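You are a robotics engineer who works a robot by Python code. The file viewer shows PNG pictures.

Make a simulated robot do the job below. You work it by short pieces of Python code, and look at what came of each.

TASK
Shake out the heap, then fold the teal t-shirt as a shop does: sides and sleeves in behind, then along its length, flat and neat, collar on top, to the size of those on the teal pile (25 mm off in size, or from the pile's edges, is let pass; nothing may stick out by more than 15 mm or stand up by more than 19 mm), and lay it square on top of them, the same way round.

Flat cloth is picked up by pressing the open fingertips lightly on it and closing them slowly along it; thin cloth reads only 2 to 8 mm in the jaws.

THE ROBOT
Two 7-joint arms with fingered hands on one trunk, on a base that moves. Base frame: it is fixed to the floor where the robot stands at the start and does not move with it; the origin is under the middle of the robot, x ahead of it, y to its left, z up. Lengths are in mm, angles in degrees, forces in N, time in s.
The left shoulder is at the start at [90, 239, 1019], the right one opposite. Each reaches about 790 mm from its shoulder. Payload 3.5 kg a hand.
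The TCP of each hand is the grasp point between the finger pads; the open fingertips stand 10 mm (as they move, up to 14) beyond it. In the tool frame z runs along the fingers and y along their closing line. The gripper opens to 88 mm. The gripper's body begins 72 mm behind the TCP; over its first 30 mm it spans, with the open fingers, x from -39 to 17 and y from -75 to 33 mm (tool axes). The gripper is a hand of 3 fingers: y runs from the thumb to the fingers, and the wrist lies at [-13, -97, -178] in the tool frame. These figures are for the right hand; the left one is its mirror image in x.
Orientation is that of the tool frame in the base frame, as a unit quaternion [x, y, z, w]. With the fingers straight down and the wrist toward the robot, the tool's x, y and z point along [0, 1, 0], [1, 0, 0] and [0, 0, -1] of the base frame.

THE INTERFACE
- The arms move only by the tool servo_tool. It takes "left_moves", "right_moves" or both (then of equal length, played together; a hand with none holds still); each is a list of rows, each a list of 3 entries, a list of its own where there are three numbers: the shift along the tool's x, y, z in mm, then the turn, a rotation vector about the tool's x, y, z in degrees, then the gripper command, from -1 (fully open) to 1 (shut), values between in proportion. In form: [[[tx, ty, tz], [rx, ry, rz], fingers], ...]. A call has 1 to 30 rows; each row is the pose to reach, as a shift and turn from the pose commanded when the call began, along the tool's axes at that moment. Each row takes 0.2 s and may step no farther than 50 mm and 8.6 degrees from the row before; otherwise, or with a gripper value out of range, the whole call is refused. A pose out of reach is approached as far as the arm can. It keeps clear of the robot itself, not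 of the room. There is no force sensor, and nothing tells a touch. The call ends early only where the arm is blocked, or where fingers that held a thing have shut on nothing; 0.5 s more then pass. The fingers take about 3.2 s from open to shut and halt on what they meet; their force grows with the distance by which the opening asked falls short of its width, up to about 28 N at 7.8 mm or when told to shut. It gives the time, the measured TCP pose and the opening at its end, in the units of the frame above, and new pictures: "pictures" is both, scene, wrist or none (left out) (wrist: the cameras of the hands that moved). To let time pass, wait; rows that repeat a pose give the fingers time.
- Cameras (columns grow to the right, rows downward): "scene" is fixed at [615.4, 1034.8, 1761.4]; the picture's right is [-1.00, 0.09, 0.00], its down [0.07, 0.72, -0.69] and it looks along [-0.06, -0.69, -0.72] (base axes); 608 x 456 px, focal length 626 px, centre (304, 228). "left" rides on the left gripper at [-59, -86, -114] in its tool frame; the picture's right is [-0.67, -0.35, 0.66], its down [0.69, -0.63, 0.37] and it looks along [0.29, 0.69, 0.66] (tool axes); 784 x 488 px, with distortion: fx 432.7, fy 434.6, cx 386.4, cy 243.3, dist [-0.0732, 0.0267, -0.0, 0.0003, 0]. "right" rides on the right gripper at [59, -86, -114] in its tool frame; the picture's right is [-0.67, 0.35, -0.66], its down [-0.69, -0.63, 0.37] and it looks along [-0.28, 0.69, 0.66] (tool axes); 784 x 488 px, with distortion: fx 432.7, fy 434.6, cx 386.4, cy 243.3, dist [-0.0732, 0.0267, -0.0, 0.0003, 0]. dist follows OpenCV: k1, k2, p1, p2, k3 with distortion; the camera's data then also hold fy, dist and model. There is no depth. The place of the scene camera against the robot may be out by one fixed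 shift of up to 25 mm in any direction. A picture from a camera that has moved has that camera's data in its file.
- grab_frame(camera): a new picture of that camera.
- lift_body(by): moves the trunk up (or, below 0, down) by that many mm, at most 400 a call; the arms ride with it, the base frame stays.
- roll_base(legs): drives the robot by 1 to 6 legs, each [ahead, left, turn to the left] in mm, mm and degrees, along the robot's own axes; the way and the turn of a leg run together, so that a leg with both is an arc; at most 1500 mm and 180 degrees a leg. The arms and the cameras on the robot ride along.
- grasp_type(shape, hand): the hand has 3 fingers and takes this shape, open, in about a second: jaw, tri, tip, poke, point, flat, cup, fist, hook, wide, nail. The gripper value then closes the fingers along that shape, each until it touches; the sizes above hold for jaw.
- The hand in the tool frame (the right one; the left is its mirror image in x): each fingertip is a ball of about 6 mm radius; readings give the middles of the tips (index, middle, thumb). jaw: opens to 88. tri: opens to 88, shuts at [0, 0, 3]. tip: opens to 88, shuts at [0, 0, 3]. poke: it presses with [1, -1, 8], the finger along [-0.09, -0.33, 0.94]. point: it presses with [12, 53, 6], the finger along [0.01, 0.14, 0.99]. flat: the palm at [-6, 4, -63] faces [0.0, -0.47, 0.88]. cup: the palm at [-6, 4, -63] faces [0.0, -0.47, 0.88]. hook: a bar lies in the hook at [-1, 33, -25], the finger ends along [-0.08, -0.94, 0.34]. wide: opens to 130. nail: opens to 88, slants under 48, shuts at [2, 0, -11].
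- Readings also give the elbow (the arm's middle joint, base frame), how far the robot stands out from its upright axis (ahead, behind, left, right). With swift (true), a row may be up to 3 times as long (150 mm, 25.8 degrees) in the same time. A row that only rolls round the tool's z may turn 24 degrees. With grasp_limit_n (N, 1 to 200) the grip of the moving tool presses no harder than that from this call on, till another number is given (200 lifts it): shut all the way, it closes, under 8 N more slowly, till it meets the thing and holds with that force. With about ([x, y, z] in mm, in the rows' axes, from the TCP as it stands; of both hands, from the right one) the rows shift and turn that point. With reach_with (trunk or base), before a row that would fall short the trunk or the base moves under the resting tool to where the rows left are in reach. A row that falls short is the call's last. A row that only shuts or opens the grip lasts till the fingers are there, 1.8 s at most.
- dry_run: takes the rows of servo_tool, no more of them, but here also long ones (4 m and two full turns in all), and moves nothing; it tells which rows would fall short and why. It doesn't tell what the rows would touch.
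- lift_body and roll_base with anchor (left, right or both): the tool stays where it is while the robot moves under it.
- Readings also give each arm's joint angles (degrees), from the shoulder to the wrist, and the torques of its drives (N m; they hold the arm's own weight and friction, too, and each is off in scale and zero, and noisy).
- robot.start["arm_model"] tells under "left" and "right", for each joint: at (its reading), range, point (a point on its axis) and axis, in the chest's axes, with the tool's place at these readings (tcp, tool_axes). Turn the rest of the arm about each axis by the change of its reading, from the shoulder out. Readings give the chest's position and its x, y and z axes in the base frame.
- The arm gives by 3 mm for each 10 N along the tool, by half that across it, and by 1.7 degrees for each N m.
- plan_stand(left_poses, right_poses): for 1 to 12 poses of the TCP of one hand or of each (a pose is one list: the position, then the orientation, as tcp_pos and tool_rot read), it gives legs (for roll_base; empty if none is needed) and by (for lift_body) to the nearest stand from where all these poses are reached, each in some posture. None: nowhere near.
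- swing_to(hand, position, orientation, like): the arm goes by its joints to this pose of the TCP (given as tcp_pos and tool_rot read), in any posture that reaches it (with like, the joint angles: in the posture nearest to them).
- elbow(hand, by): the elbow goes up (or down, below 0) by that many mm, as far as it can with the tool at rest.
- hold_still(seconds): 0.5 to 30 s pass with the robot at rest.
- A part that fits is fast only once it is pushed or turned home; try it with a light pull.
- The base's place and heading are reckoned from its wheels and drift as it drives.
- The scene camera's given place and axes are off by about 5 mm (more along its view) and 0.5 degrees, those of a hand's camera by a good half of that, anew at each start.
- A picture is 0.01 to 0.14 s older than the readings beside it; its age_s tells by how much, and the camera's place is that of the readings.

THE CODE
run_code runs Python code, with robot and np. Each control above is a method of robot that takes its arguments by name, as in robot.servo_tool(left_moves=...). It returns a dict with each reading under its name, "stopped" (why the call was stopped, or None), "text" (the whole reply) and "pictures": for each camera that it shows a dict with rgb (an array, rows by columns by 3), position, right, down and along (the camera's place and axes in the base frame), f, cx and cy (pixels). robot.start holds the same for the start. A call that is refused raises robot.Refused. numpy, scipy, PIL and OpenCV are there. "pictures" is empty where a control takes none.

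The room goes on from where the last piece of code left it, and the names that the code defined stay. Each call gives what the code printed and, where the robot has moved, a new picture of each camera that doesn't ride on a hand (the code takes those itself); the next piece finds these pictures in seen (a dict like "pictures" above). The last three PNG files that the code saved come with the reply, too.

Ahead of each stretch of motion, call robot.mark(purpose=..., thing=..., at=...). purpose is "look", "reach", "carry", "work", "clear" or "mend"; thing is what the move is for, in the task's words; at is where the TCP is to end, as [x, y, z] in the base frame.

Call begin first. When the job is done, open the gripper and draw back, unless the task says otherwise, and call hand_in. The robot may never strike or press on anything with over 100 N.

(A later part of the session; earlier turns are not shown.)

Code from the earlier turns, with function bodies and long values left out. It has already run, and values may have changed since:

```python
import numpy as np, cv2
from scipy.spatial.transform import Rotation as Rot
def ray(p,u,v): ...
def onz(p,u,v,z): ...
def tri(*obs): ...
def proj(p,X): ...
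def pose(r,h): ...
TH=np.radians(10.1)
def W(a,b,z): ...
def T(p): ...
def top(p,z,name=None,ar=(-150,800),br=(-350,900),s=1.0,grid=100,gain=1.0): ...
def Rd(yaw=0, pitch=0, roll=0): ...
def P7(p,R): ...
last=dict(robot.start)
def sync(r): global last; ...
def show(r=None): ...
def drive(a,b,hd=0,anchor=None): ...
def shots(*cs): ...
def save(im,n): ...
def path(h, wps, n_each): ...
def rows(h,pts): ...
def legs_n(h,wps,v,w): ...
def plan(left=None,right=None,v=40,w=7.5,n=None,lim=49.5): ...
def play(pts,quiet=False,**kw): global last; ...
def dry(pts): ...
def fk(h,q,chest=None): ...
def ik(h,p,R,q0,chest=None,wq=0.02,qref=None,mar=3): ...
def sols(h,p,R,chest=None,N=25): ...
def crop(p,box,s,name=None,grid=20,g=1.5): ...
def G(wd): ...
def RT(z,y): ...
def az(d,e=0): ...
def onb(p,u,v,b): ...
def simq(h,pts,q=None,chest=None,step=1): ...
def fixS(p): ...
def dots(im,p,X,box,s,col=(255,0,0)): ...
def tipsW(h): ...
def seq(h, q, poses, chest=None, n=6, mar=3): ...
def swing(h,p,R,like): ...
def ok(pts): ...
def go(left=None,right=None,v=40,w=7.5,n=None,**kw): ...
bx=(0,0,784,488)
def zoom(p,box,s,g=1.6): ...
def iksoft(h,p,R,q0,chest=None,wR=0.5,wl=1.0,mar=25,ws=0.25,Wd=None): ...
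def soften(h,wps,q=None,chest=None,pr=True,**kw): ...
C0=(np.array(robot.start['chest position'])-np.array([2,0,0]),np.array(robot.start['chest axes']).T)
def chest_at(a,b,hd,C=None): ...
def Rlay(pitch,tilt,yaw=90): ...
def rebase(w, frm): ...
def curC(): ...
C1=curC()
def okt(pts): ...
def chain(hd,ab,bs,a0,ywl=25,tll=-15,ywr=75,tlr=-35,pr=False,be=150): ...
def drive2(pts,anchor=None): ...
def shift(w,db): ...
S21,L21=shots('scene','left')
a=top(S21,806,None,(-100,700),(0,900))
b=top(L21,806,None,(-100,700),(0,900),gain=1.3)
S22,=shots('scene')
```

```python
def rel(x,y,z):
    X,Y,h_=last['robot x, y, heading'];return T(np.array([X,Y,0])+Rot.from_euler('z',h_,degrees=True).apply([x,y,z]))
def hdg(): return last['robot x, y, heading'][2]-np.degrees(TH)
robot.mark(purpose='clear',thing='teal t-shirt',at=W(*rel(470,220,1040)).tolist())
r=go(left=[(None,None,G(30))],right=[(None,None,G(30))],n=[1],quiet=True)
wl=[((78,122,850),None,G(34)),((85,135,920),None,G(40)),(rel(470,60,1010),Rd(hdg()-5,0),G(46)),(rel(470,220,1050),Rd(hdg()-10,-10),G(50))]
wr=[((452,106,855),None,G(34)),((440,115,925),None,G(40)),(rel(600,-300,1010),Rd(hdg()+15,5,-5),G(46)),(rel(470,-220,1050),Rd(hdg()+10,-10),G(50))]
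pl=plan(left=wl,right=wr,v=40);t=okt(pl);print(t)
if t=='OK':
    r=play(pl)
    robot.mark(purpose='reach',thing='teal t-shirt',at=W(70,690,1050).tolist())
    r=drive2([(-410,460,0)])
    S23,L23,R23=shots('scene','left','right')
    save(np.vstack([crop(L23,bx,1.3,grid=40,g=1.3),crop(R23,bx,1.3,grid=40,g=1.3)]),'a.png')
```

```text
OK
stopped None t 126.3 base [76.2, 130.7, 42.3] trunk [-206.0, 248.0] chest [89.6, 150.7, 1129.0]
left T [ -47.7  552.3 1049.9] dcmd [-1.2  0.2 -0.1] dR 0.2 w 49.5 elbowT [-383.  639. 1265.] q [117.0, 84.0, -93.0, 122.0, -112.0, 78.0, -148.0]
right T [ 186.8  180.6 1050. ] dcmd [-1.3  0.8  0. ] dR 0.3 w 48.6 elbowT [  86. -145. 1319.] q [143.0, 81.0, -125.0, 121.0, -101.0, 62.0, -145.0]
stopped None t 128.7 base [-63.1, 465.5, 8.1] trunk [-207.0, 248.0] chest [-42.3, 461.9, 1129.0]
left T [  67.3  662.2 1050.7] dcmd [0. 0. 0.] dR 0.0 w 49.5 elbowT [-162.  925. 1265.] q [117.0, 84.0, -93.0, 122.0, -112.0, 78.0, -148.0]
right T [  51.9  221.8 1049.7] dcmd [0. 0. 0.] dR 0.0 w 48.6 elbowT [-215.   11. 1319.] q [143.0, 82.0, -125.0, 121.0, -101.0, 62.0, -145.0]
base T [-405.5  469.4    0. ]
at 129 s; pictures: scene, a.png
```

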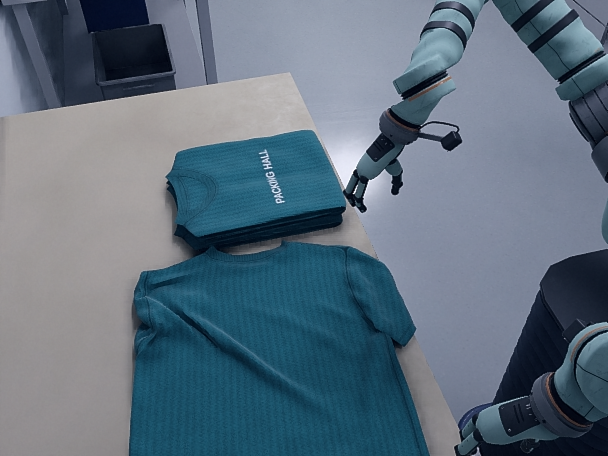

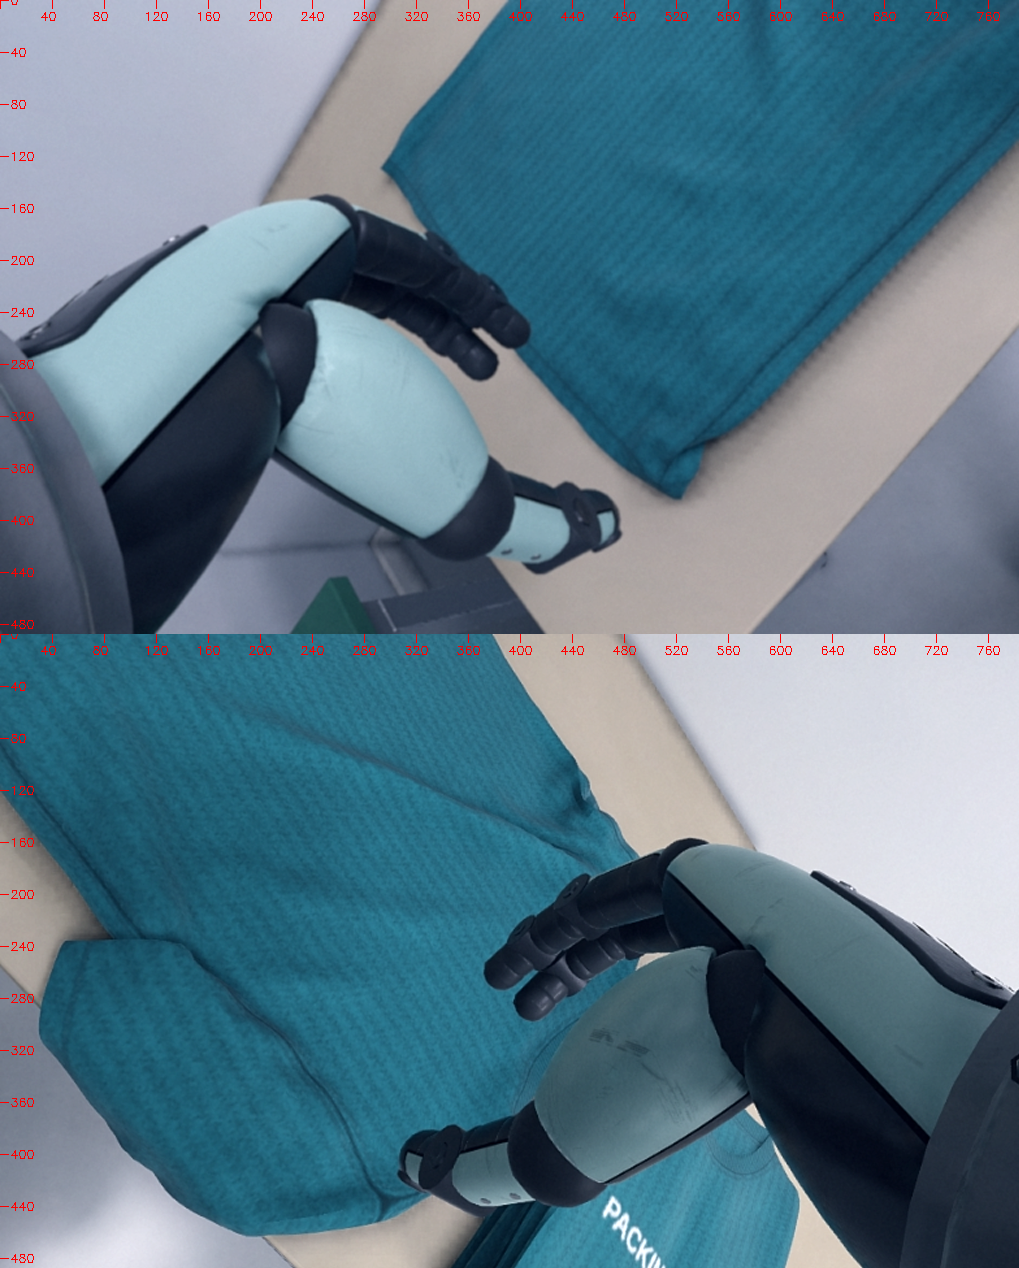

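```python
AR=(-100,650);BR=(-50,880)
top(S23,808,'s.png',AR,BR,1.5,50,1.4)
top(L23,808,'a.png',AR,BR,1.5,50,1.4)
top(R23,808,'b.png',AR,BR,1.5,50,1.4)
```

```text
at 129 s; pictures: s.png, a.png, b.png
```

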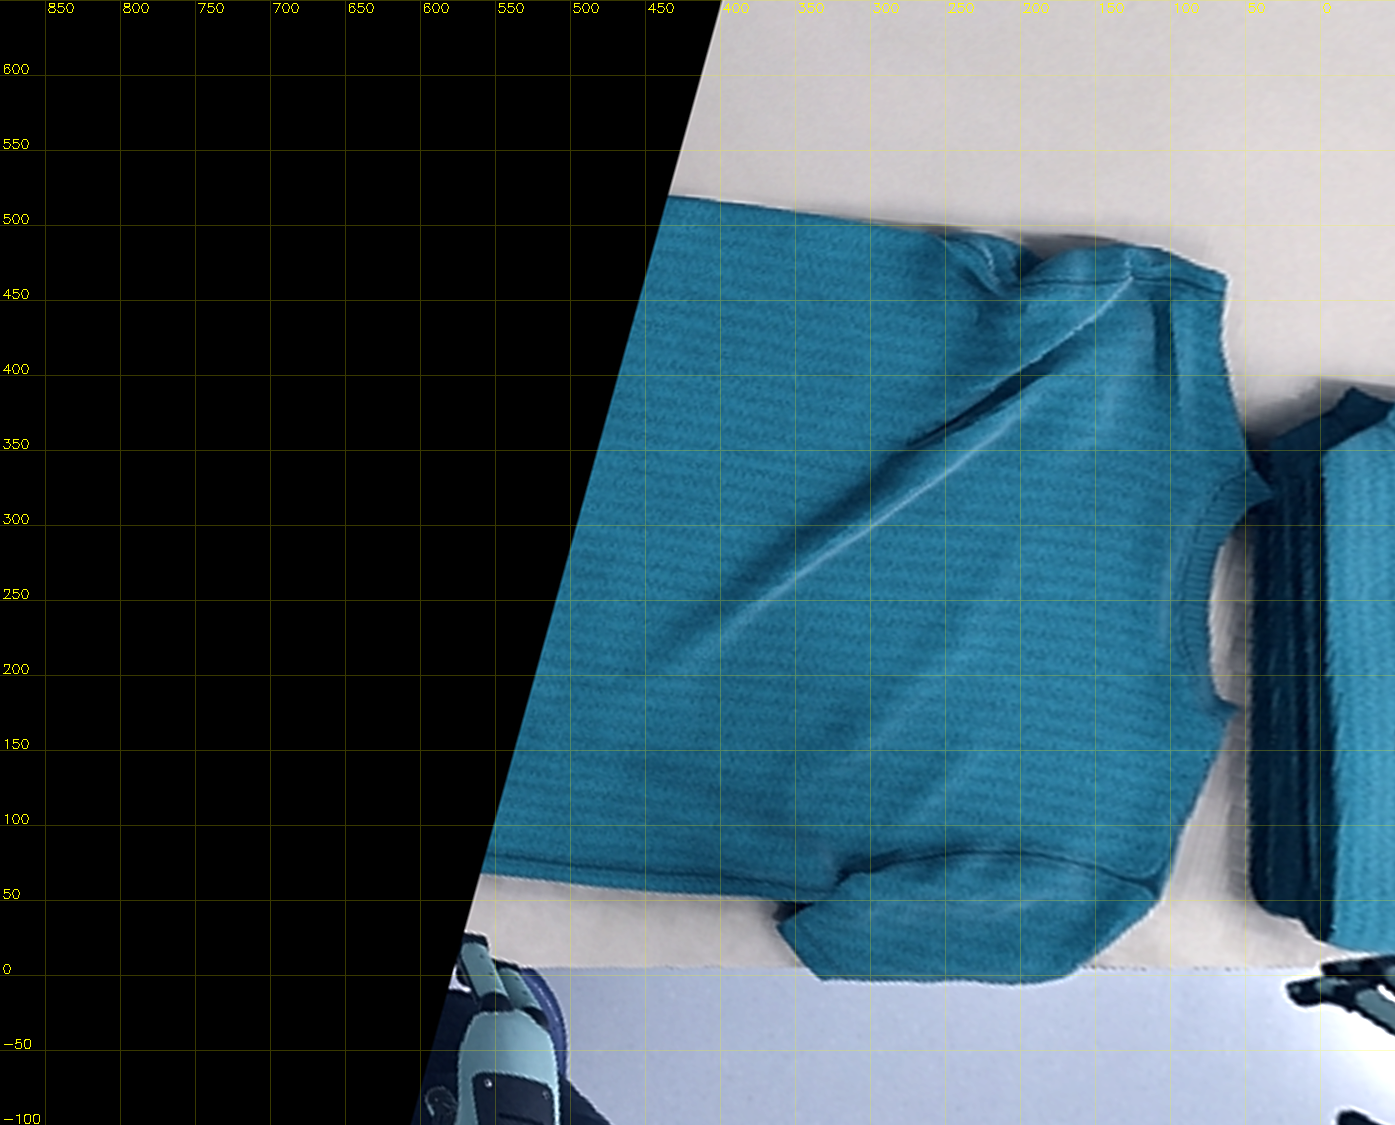

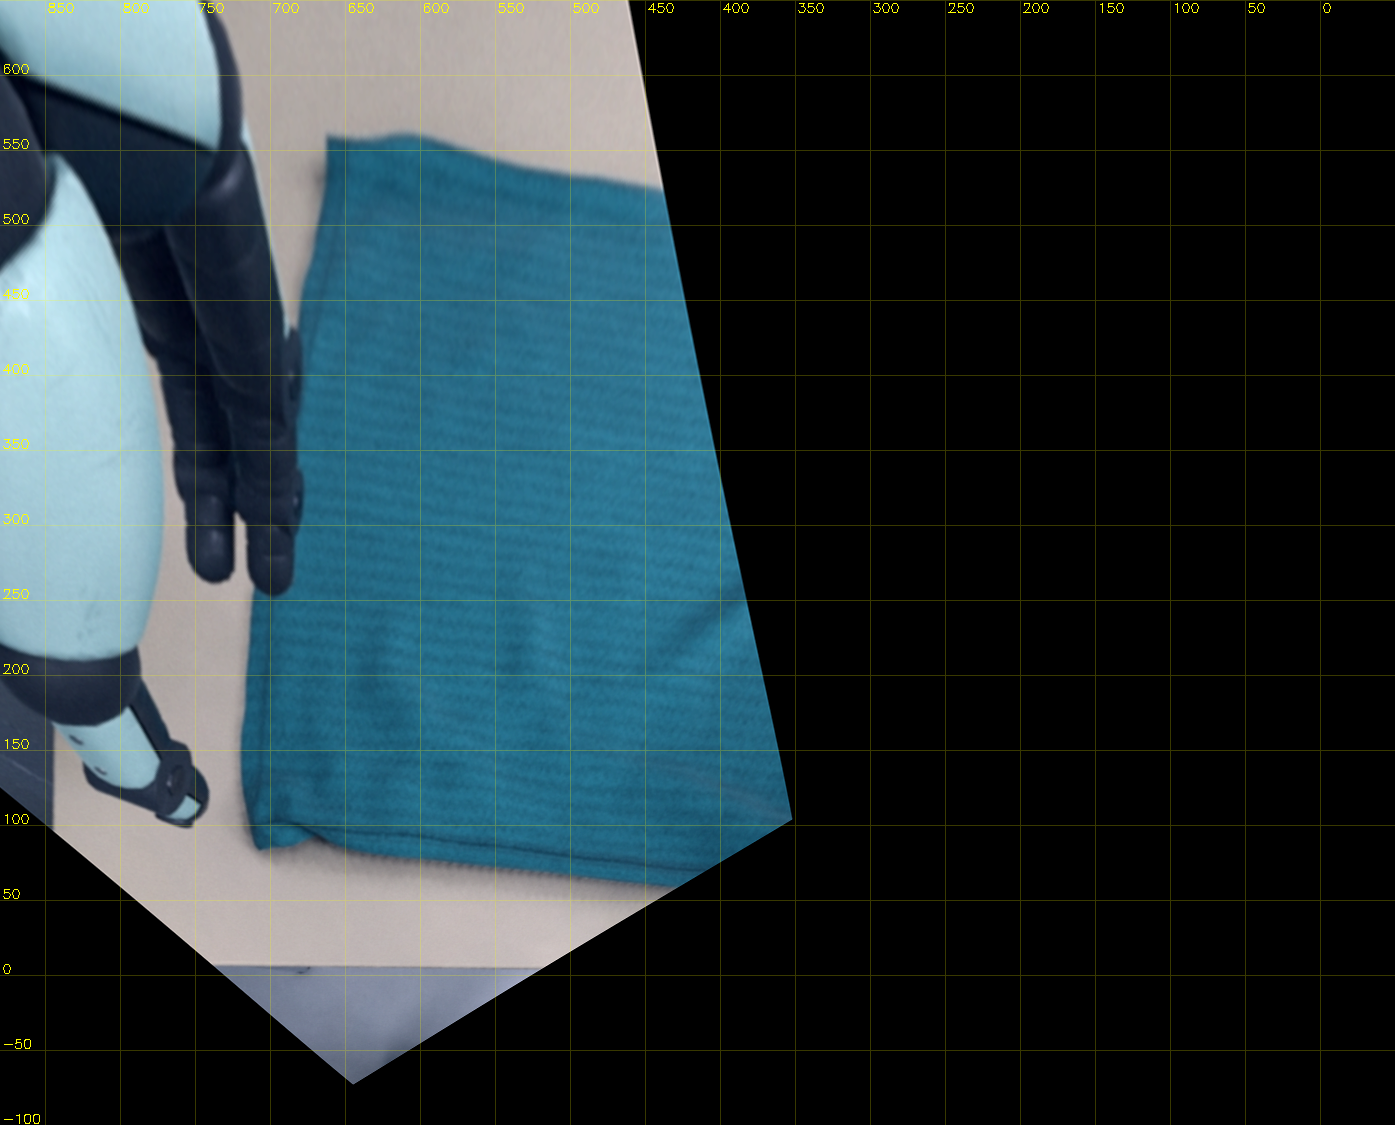

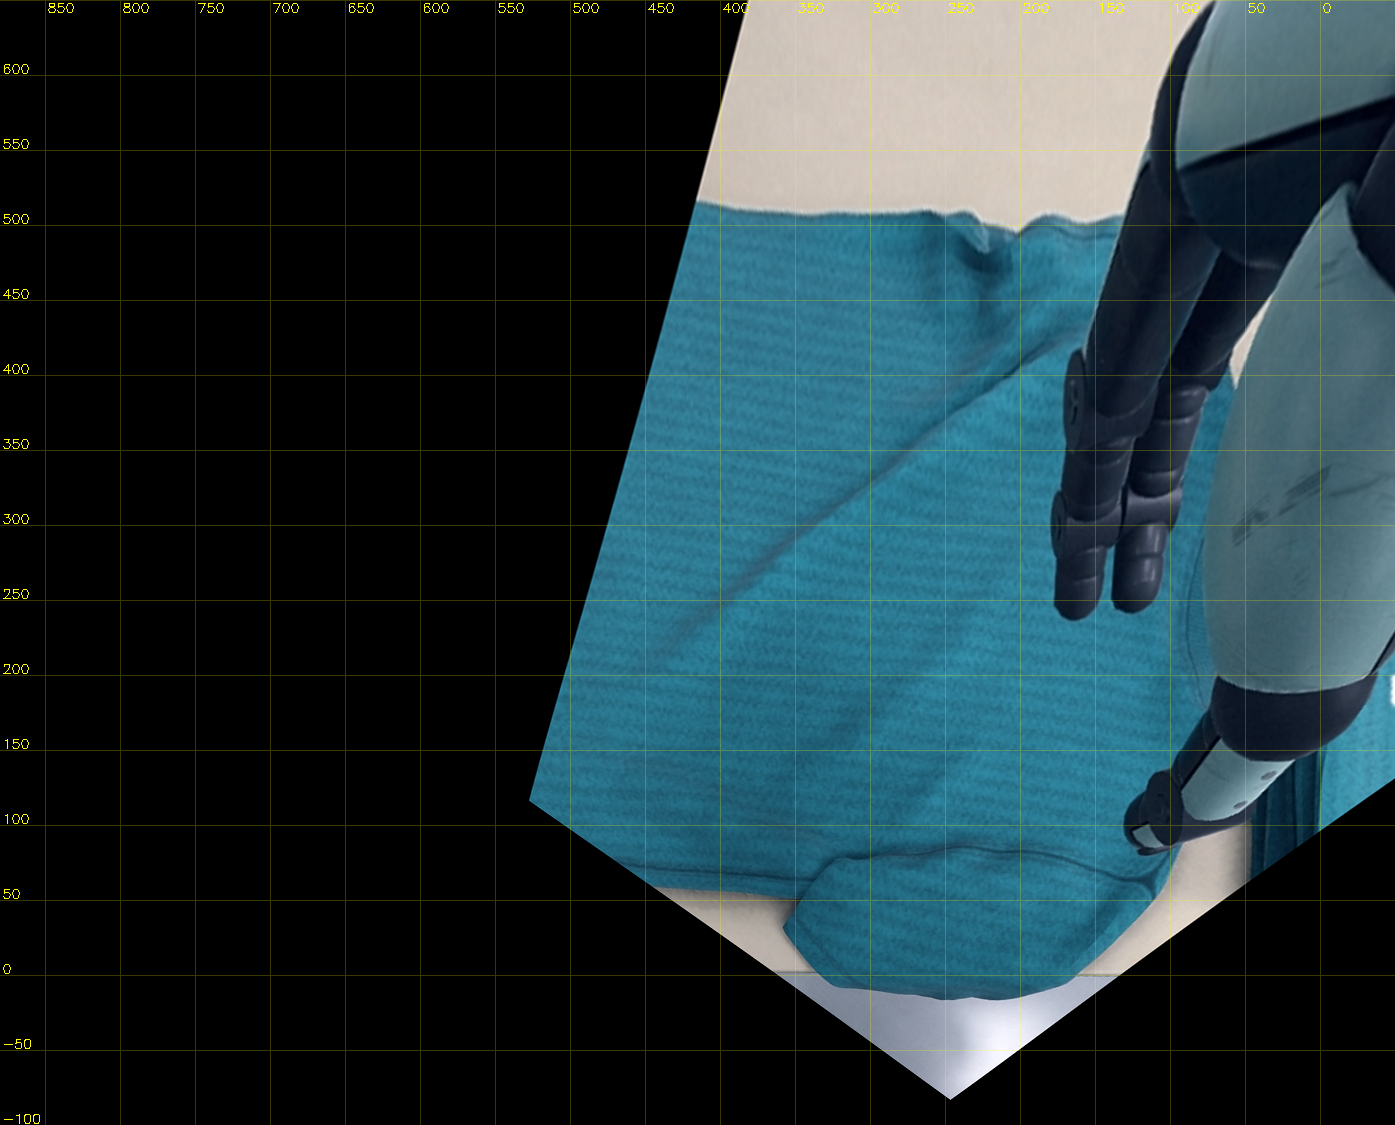

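```python
print(last['right_fingertips'],last['left_fingertips'])
robot.mark(purpose='reach',thing='teal t-shirt',at=W(36,228,812).tolist())
wr=[((38,226,900),Rd(0,0),G(42)),((36,228,830),Rd(0,0),G(40))]
wl=[((85,680,950),Rd(-6,-4),G(44)),((95,684,890),Rd(-6,0),G(44))]
r=go(left=wl,right=wr,v=40)
print(r['right_fingertips'],r['right_joint torques'])
r=go(right=[((36,228,812),None,None)],n=[3])
print(r['right_fingertips'],r['right_joint torques'])
L24,R24=shots('left','right')
save(np.vstack([crop(L24,bx,1.3,grid=40,g=1.3),crop(R24,bx,1.3,grid=40,g=1.3)]),'a.png')
```

```text
[[5.0, 31.1, 2.9], [-9.6, 30.4, 3.2], [-0.2, -31.8, 2.6]] [[-5.0, 30.0, 3.2], [9.3, 30.9, 2.4], [0.2, -31.6, 3.0]]
6 rows: right hand would fall short: row 6 (row 6: joint 5 at its end (1 is at the shoulder); short by 30.0 mm and 0.0 degrees; another posture of the arm reaches the last pose; with reach_with the robot looks for a place from which the rows are in reach)
left fingertips at the last pose, as now bent (base frame): [[423.0, 764.0, 886.0], [423.0, 779.0, 886.0], [362.0, 765.0, 886.0]]
right fingertips at the last pose, as now bent (base frame): [[445.0, 317.0, 827.0], [446.0, 303.0, 827.0], [384.0, 301.0, 828.0]]
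Traceback (most recent call last):
  File "code55", line 6, in <module>
    r=go(left=wl,right=wr,v=40)
  File "code20", line 12, in go
    if not ok(pl): raise RuntimeError('not in reach')
                   ^^^^^^^^^^^^^^^^^^^^^^^^^^^^^^^^^^
RuntimeError: not in reach
at 129 s; pictures: scene
```

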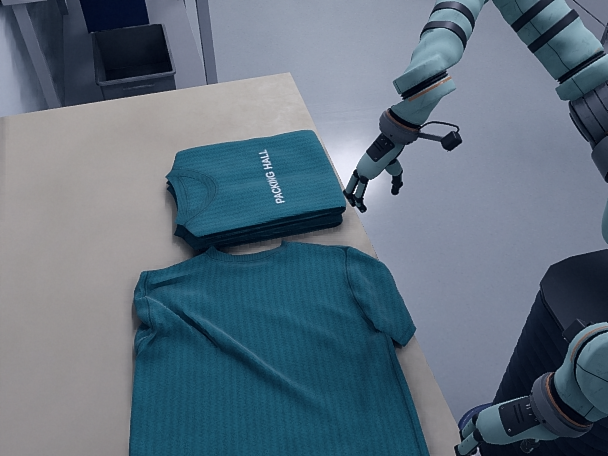

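```python
X,Y,h_=last['robot x, y, heading'];bT=T(np.array([X,Y,0]))
def scan(h,poses,chest,N=30):
    ss=sols(h,W(*poses[0][0]),poses[0][1],chest,N);prev=None
    for q in ss:
        if prev is not None and np.abs(q-prev).max()<22: continue
        prev=q;o=seq(h,q,poses[1:],chest,mar=5)
        print(q.round(),'elb',T(fk(h,q,chest)[2][3]).round(),'err',o[:,-1],'end',o[-1,:-1])
poses=[((36,228,812),Rd(0,0)),((140,220,1000),Rd(0,0)),((330,200,830),Rd(0,0))]
for nm,C in [('now',C1),('low',C0)]:
    print(nm);scan('right',poses,chest_at(bT[0],bT[1],hdg(),C))
```

```text
now
[  14.   -1.    6.  126.   38. -114.   34.] elb [-298.  233.  828.] err [0. 0.] end [ 72.  16.  10.  28.  27. -64.  14.]
[  15.   23.   -8.  126.   48. -109.   57.] elb [-292.  116.  851.] err [0. 0.] end [ 73.  23. -18.  28.  49. -61.  22.]
[  17.  -17.   16.  126.   29. -112.   16.] elb [-288.  311.  842.] err [0. 0.] end [ 73.  15.  15.  28.  23. -64.  13.]
[ 25.  52. -30. 126.  54. -95.  80.] elb [-252.    6.  944.] err [0. 0.] end [ 74.  26. -34.  28.  61. -58.  25.]
[ 43.  68. -55. 127.  52. -82.  96.] elb [-209.  -27. 1036.] err [0. 0.] end [ 77.  29. -50.  28.  73. -54.  27.]
[  84.   73. -106.  128.   43.  -66.  119.] elb [-146.   -5. 1153.] err [0. 0.] end [ 85.  32. -88.  29. 103. -43.  27.]
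low
[-37. 136.  42. 137.  63. -57. 116.] elb [-168.   13. 1163.] err [  0. 103.] end [-61. 142.  66.  88.  81. -30.  65.]
[ -55.  131.   61.  137. -149.   65. -104.] elb [-174.  -10. 1127.] err [  0. 103.] end [ -61.  142.   66.   88. -114.   30. -130.]
[ -27.  142.   31.  138. -148.   50.  -84.] elb [-164.   38. 1191.] err [  0. 103.] end [ -61.  142.   66.   88. -114.   30. -130.]
at 129 s; pictures: none, as the robot has not moved
```

```python
def best(h,p,R,q0,chest):
    q,Q,e=np.array(q0,float),None,None
    for k in range(3): q,Q,e=iksoft(h,W(*p),R,q,chest,wR=3,mar=40,ws=0.08,wl=.5)
    return q,np.degrees((R.inv()*Q).magnitude())+e
ch=chest_at(0,0,0,C1)
for nm,q0 in [('pos',(110,75,-100,120,-140,60,-120)),('neg',(70,70,-80,120,50,-70,110))]:
    for p,yw,pt in [((440,-240,812),0,0),((440,-240,812),30,0),((550,-240,1000),0,0),((550,-240,1000),30,0),((730,-270,830),0,0),((730,-270,830),30,0),((500,0,812),0,0),((500,0,812),60,0),((600,-120,1200),0,30),((600,-120,870),0,0)]:
        q,e=best('right',p,Rd(yw,pt),q0,ch);print(nm,p,yw,pt,q.round(),round(e,1))
```

```text
pos (440, -240, 812) 0 0 [  79.   77.  -96.  125. -155.   60. -110.] 9.3
pos (440, -240, 812) 30 0 [  60.   82.  -77.  123. -143.   40. -145.] 2.5
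pos (550, -240, 1000) 0 0 [ 112.   78. -103.  113. -127.   63. -129.] 0.0
pos (550, -240, 1000) 30 0 [ 124.   80. -121.  110. -104.   35. -155.] 5.7
pos (730, -270, 830) 0 0 [  92.   41. -113.   46.  -93.   30. -149.] 3.4
pos (730, -270, 830) 30 0 [  94.   45. -121.   55.  -96.    8. -153.] 18.9
pos (500, 0, 812) 0 0 [ 113.   22. -123.   99. -142.   61.  -73.] 1.7
pos (500, 0, 812) 60 0 [ 103.   38. -115.   96. -123.   18. -139.] 0.3
pos (600, -120, 1200) 0 30 [ 141.   62. -112.  107. -139.   66. -108.] 0.8
pos (600, -120, 870) 0 0 [ 108.   45. -115.   93. -135.   52. -102.] 0.4
neg (440, -240, 812) 0 0 [ 64.  77. -82. 130.  47. -73. 110.] 0.1
neg (440, -240, 812) 30 0 [ 70.  83. -91. 124.  46. -38.  68.] 0.0
neg (550, -240, 1000) 0 0 [ 88.  77. -72. 112.  89. -79.  85.] 0.0
neg (550, -240, 1000) 30 0 [ 77.  79. -59. 106. 102. -67.  37.] 0.0
neg (730, -270, 830) 0 0 [ 76.  39. -65.  41.  80. -52.  37.] 0.0
neg (730, -270, 830) 30 0 [ 78.  30. -41.  16. 100. -58. -27.] 1.9
neg (500, 0, 812) 0 0 [ 80.  31. -83. 101.  64. -95. 124.] 0.0
neg (500, 0, 812) 60 0 [ 78.  41. -82.  96.  76. -46.  31.] 0.0
neg (600, -120, 1200) 0 30 [109.  62. -68. 108.  76. -93. 102.] 0.0
neg (600, -120, 870) 0 0 [ 83.  48. -79.  94.  69. -76.  96.] 0.0
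at 129 s; pictures: none, as the robot has not moved
```

```python
tgs={'right':((38,228,910),Rd(0,0)),'left':((92,682,920),Rd(-6,0))};QS={}
for h,(p,R) in tgs.items():
    q1,e=ik(h,W(*p),R,(75,78,-80,128,62,-80,110),wq=0.01);q0=np.array(last[h+'_joint angles']);QS[h]=q1
    print(h,q1.round(),round(e,2),[T(fk(h,q0+(q1-q0)*t)[0]).round().astype(int).tolist() for t in np.linspace(0,1,7)])
```

```text
right [ 75.  80. -73. 134.  70. -81. 104.] 0.0 [[49, 221, 1052], [32, 339, 1063], [58, 390, 1111], [110, 367, 1120], [136, 311, 1065], [107, 261, 980], [38, 228, 910]]
left [ 79.  82. -77. 126.  72. -71.  92.] 0.0 [[64, 661, 1054], [33, 558, 1067], [53, 506, 1122], [116, 524, 1143], [165, 582, 1094], [156, 640, 1003], [92, 682, 920]]
at 129 s; pictures: none, as the robot has not moved
```

```python
robot.mark(purpose='reach',thing='teal t-shirt',at=W(92,682,920).tolist())
r=swing('left',*tgs['left'],QS['left'])
robot.mark(purpose='reach',thing='teal t-shirt',at=W(36,228,812).tolist())
r=swing('right',*tgs['right'],QS['right'])
R25,L25=shots('right','left')
r=go(right=[((37,228,835),Rd(0,0),G(42)),((36,228,814),None,G(42))],n=[2,2])
print(r['right_fingertips'],r['right_joint torques'])
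R26,=shots('right')
save(np.vstack([crop(R25,bx,1.3,grid=40,g=1.3),crop(R26,bx,1.3,grid=40,g=1.3)]),'a.png')
crop(L25,bx,1.3,'b.png',grid=40,g=1.3)
```

```text
stopped None t 132.4 base [-63.1, 465.5, 8.1] trunk [-207.0, 248.0] chest [-41.8, 464.6, 1128.2]
left T [ 91.3 682.2 919.9] dcmd [0. 0. 0.] dR 0.0 w 49.5 elbowT [-149.  947. 1164.] q [79.0, 82.0, -75.0, 127.0, 72.0, -72.0, 93.0]
right T [  52.6  224.2 1050.1] dcmd [0. 0. 0.] dR 0.0 w 48.6 elbowT [-215.   11. 1318.] q [143.0, 82.0, -125.0, 121.0, -101.0, 62.0, -146.0]
stopped None t 136.2 base [-63.1, 465.5, 8.1] trunk [-207.0, 248.0] chest [-42.6, 464.4, 1129.6]
left T [ 91.2 681.8 920. ] dcmd [0. 0. 0.] dR 0.0 w 49.5 elbowT [-149.  946. 1165.] q [79.0, 81.0, -75.0, 127.0, 72.0, -72.0, 93.0]
right T [ 37.5 228.2 910.7] dcmd [0. 0. 0.] dR 0.0 w 48.6 elbowT [-187.  -36. 1149.] q [73.0, 81.0, -70.0, 135.0, 71.0, -82.0, 104.0]
stopped None t 138.1 base [-63.1, 465.6, 8.1] trunk [-207.0, 248.0] chest [-42.5, 464.4, 1129.6]
left T [ 91.3 681.8 920.1] dcmd [0.1 0.  0.1] dR 0.2 w 49.5 elbowT [-149.  946. 1165.] q [79.0, 81.0, -75.0, 127.0, 72.0, -72.0, 93.0]
right T [ 36.9 228.  813.2] dcmd [ 0.9  0.2 -0.8] dR 0.4 w 42.3 elbowT [-183.  -30. 1085.] q [59.0, 73.0, -74.0, 128.0, 50.0, -76.0, 105.0]
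[[4.9, 26.7, 3.2], [-8.8, 27.0, 3.7], [0.5, -28.3, 2.8]] [6.26, 4.82, 4.47, 0.66, -0.34, -0.03, 0.02]
at 138 s; pictures: scene, a.png, b.png
```

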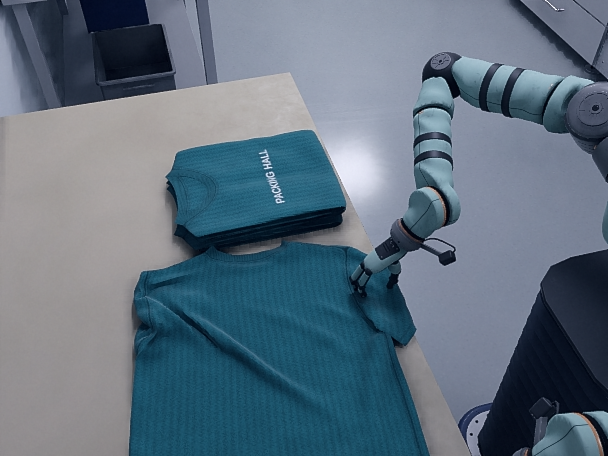

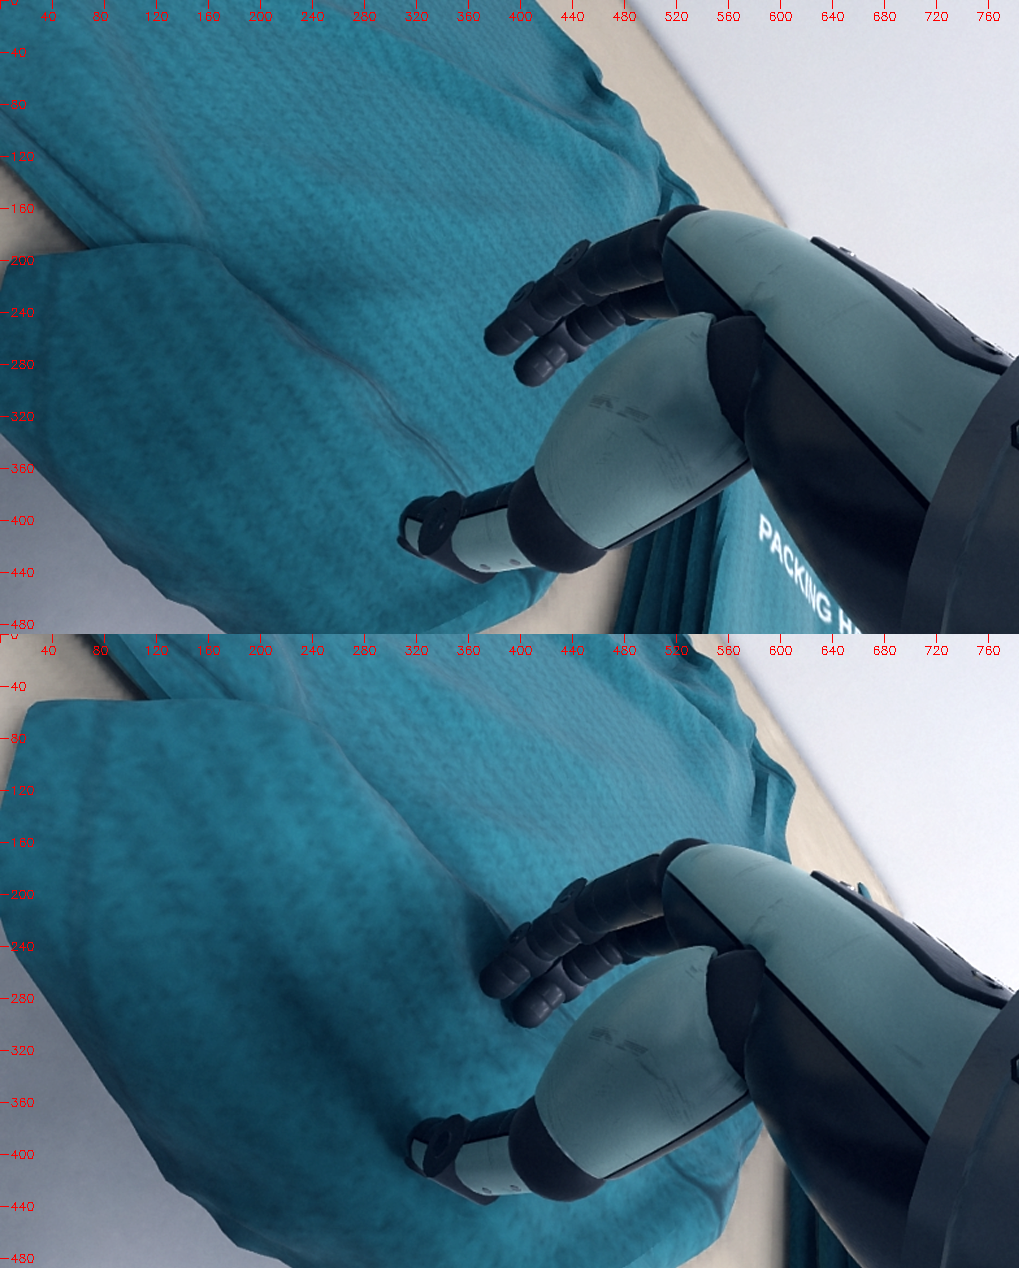

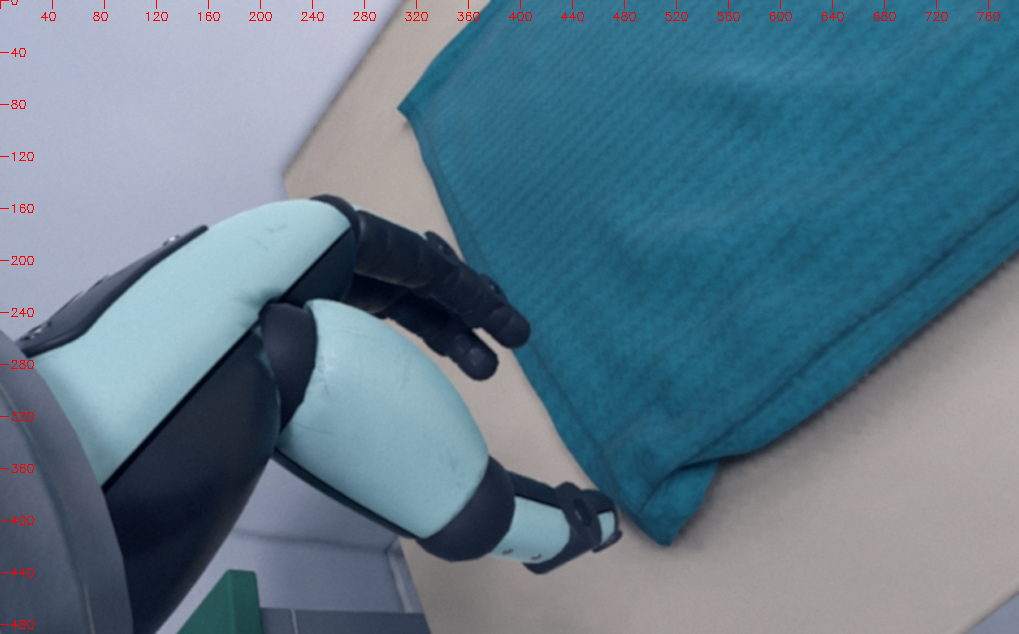

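```python
r=go(right=[((36,228,808),None,G(42))],n=[2])
print(r['right_fingertips'],r['right_joint torques'])
```

```text
stopped None t 139.0 base [-63.1, 465.5, 8.1] trunk [-207.0, 248.0] chest [-43.7, 464.8, 1129.8]
left T [ 90.8 682.3 920.1] dcmd [-0.5  0.4  0.1] dR 0.2 w 49.5 elbowT [-149.  946. 1165.] q [79.0, 81.0, -75.0, 127.0, 72.0, -72.0, 93.0]
right T [ 37.  228.2 811.1] dcmd [0.9 0.4 3.1] dR 0.8 w 42.3 elbowT [-183.  -30. 1083.] q [59.0, 73.0, -74.0, 128.0, 49.0, -75.0, 105.0]
[[4.9, 26.7, 3.2], [-8.8, 27.0, 3.7], [-0.1, -27.7, 2.3]] [4.24, 4.68, 1.4, 0.31, 0.59, 0.11, -0.03]
at 139 s; pictures: scene
```

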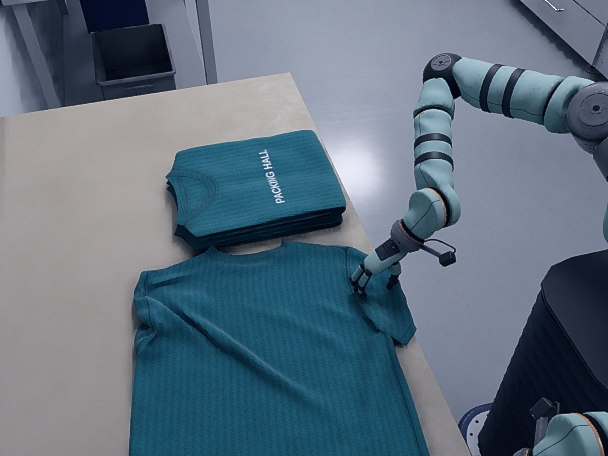

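```python
r=go(right=[((36,228,810),None,G(30)),(None,None,1)],n=[1,1])
R27,=shots('right')
robot.mark(purpose='work',thing='teal t-shirt',at=W(135,232,835).tolist())
r=go(right=[((45,228,840),None,None),((95,230,858),None,None),((135,232,840),None,None)],n=[2,2,2])
S28,R28=shots('scene','right')
save(np.vstack([crop(R27,bx,1.3,grid=40,g=1.3),crop(R28,bx,1.3,grid=40,g=1.3)]),'a.png')
crop(S28,(280,200,480,400),4,'s.png')
```

```text
stopped None t 141.9 base [-63.1, 465.6, 8.1] trunk [-207.0, 248.0] chest [-43.4, 464.8, 1129.6]
left T [ 90.8 682.2 920.2] dcmd [-0.4  0.3  0.2] dR 0.2 w 49.5 elbowT [-149.  946. 1165.] q [79.0, 81.0, -75.0, 127.0, 72.0, -72.0, 93.0]
right T [ 37.3 228.4 812.3] dcmd [1.2 0.6 2.3] dR 0.6 w 0.0 elbowT [-183.  -30. 1084.] q [59.0, 73.0, -74.0, 128.0, 49.0, -75.0, 105.0]
stopped None t 143.9 base [-63.1, 465.5, 8.1] trunk [-207.0, 248.0] chest [-41.4, 464.7, 1128.8]
left T [ 91.6 681.9 920. ] dcmd [0.4 0.1 0. ] dR 0.0 w 49.5 elbowT [-149.  946. 1165.] q [79.0, 82.0, -75.0, 127.0, 72.0, -73.0, 93.0]
right T [136.5 232.6 839.9] dcmd [ 1.4  0.9 -0.1] dR 0.4 w 0.0 elbowT [-138.    2. 1092.] q [69.0, 65.0, -72.0, 109.0, 62.0, -70.0, 90.0]
at 144 s; pictures: scene, a.png, s.png
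```

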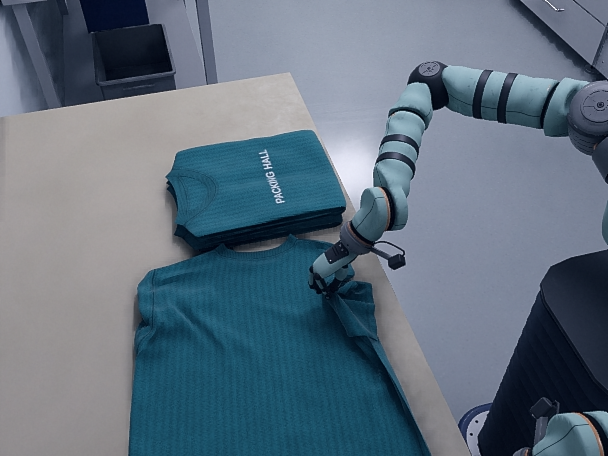

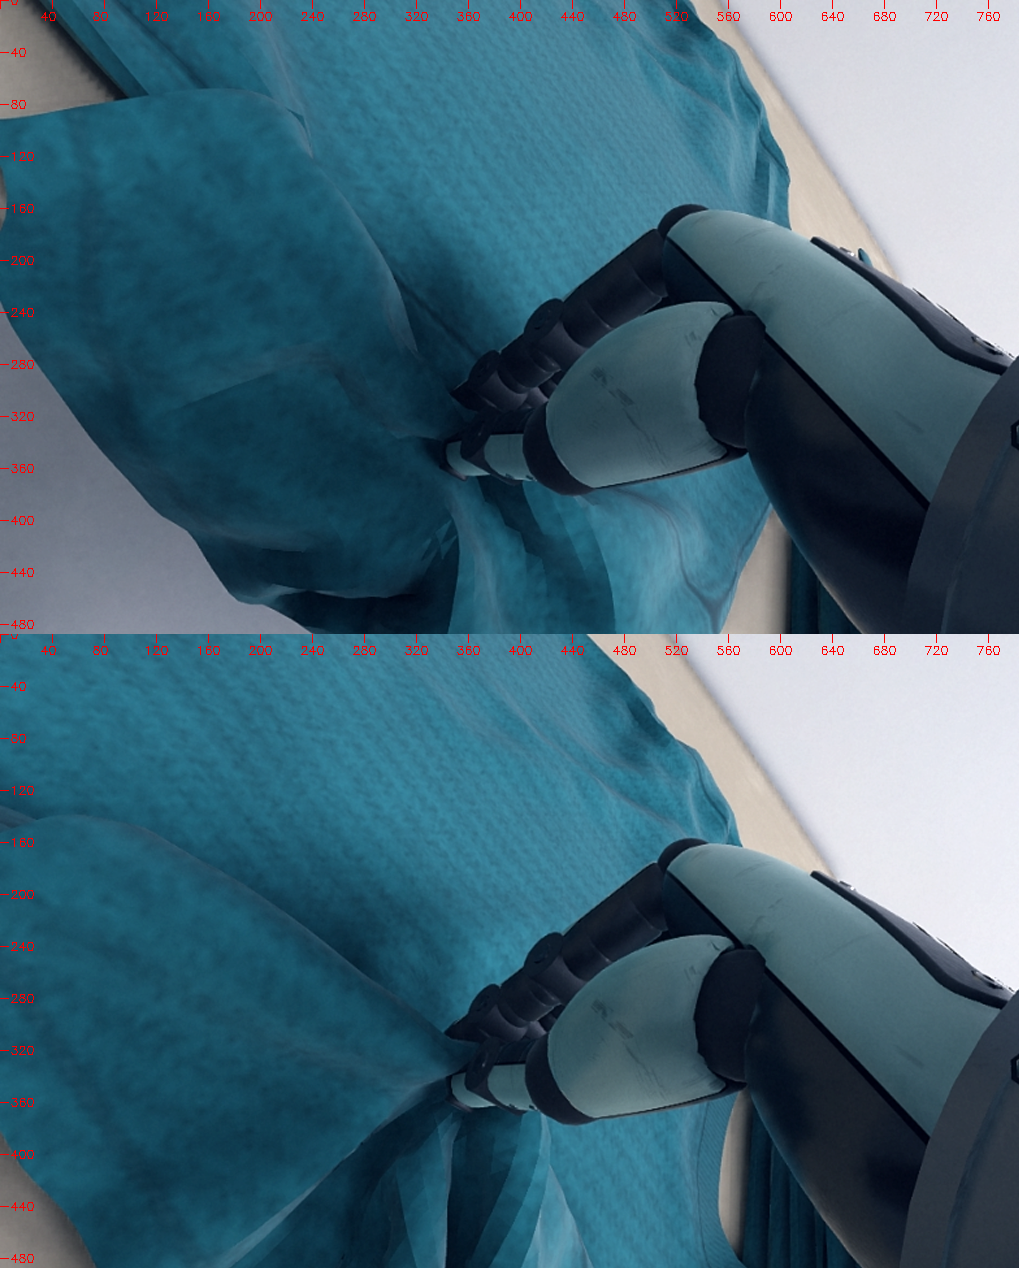

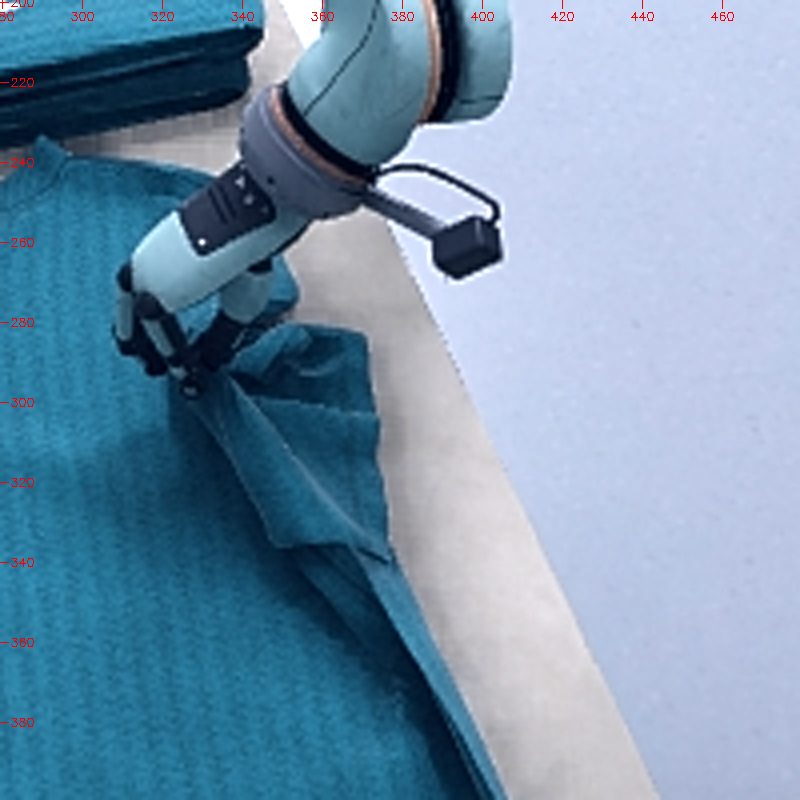

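```python
robot.mark(purpose='reach',thing='teal t-shirt',at=W(60,215,900).tolist())
r=go(right=[((135,232,832),None,G(40)),(None,None,G(42))],n=[2,1],quiet=True)
r=go(right=[((130,228,880),None,G(42)),((70,205,915),None,G(42))],n=[2,2])
S29,R29,L29=shots('scene','right','left')
top(S29,808,'s.png',AR,BR,1.5,50,1.4)
a=top(R29,810,None,(-20,250),(50,450),3,50,1.5);save(a,'a.png')
crop(R29,bx,1.5,'b.png',grid=40,g=1.5)
```

```text
stopped None t 147.0 base [-63.1, 465.6, 8.1] trunk [-207.0, 248.0] chest [-41.8, 464.6, 1129.1]
left T [ 92.  681.9 919.5] dcmd [ 0.8  0.2 -0.5] dR 0.0 w 49.5 elbowT [-149.  946. 1164.] q [79.0, 81.0, -75.0, 127.0, 72.0, -72.0, 93.0]
right T [ 71.2 205.2 913.8] dcmd [ 1.1  0.4 -1.2] dR 0.4 w 42.3 elbowT [-192.  -38. 1152.] q [73.0, 82.0, -70.0, 128.0, 71.0, -74.0, 94.0]
at 147 s; pictures: scene, s.png, a.png, b.png
```

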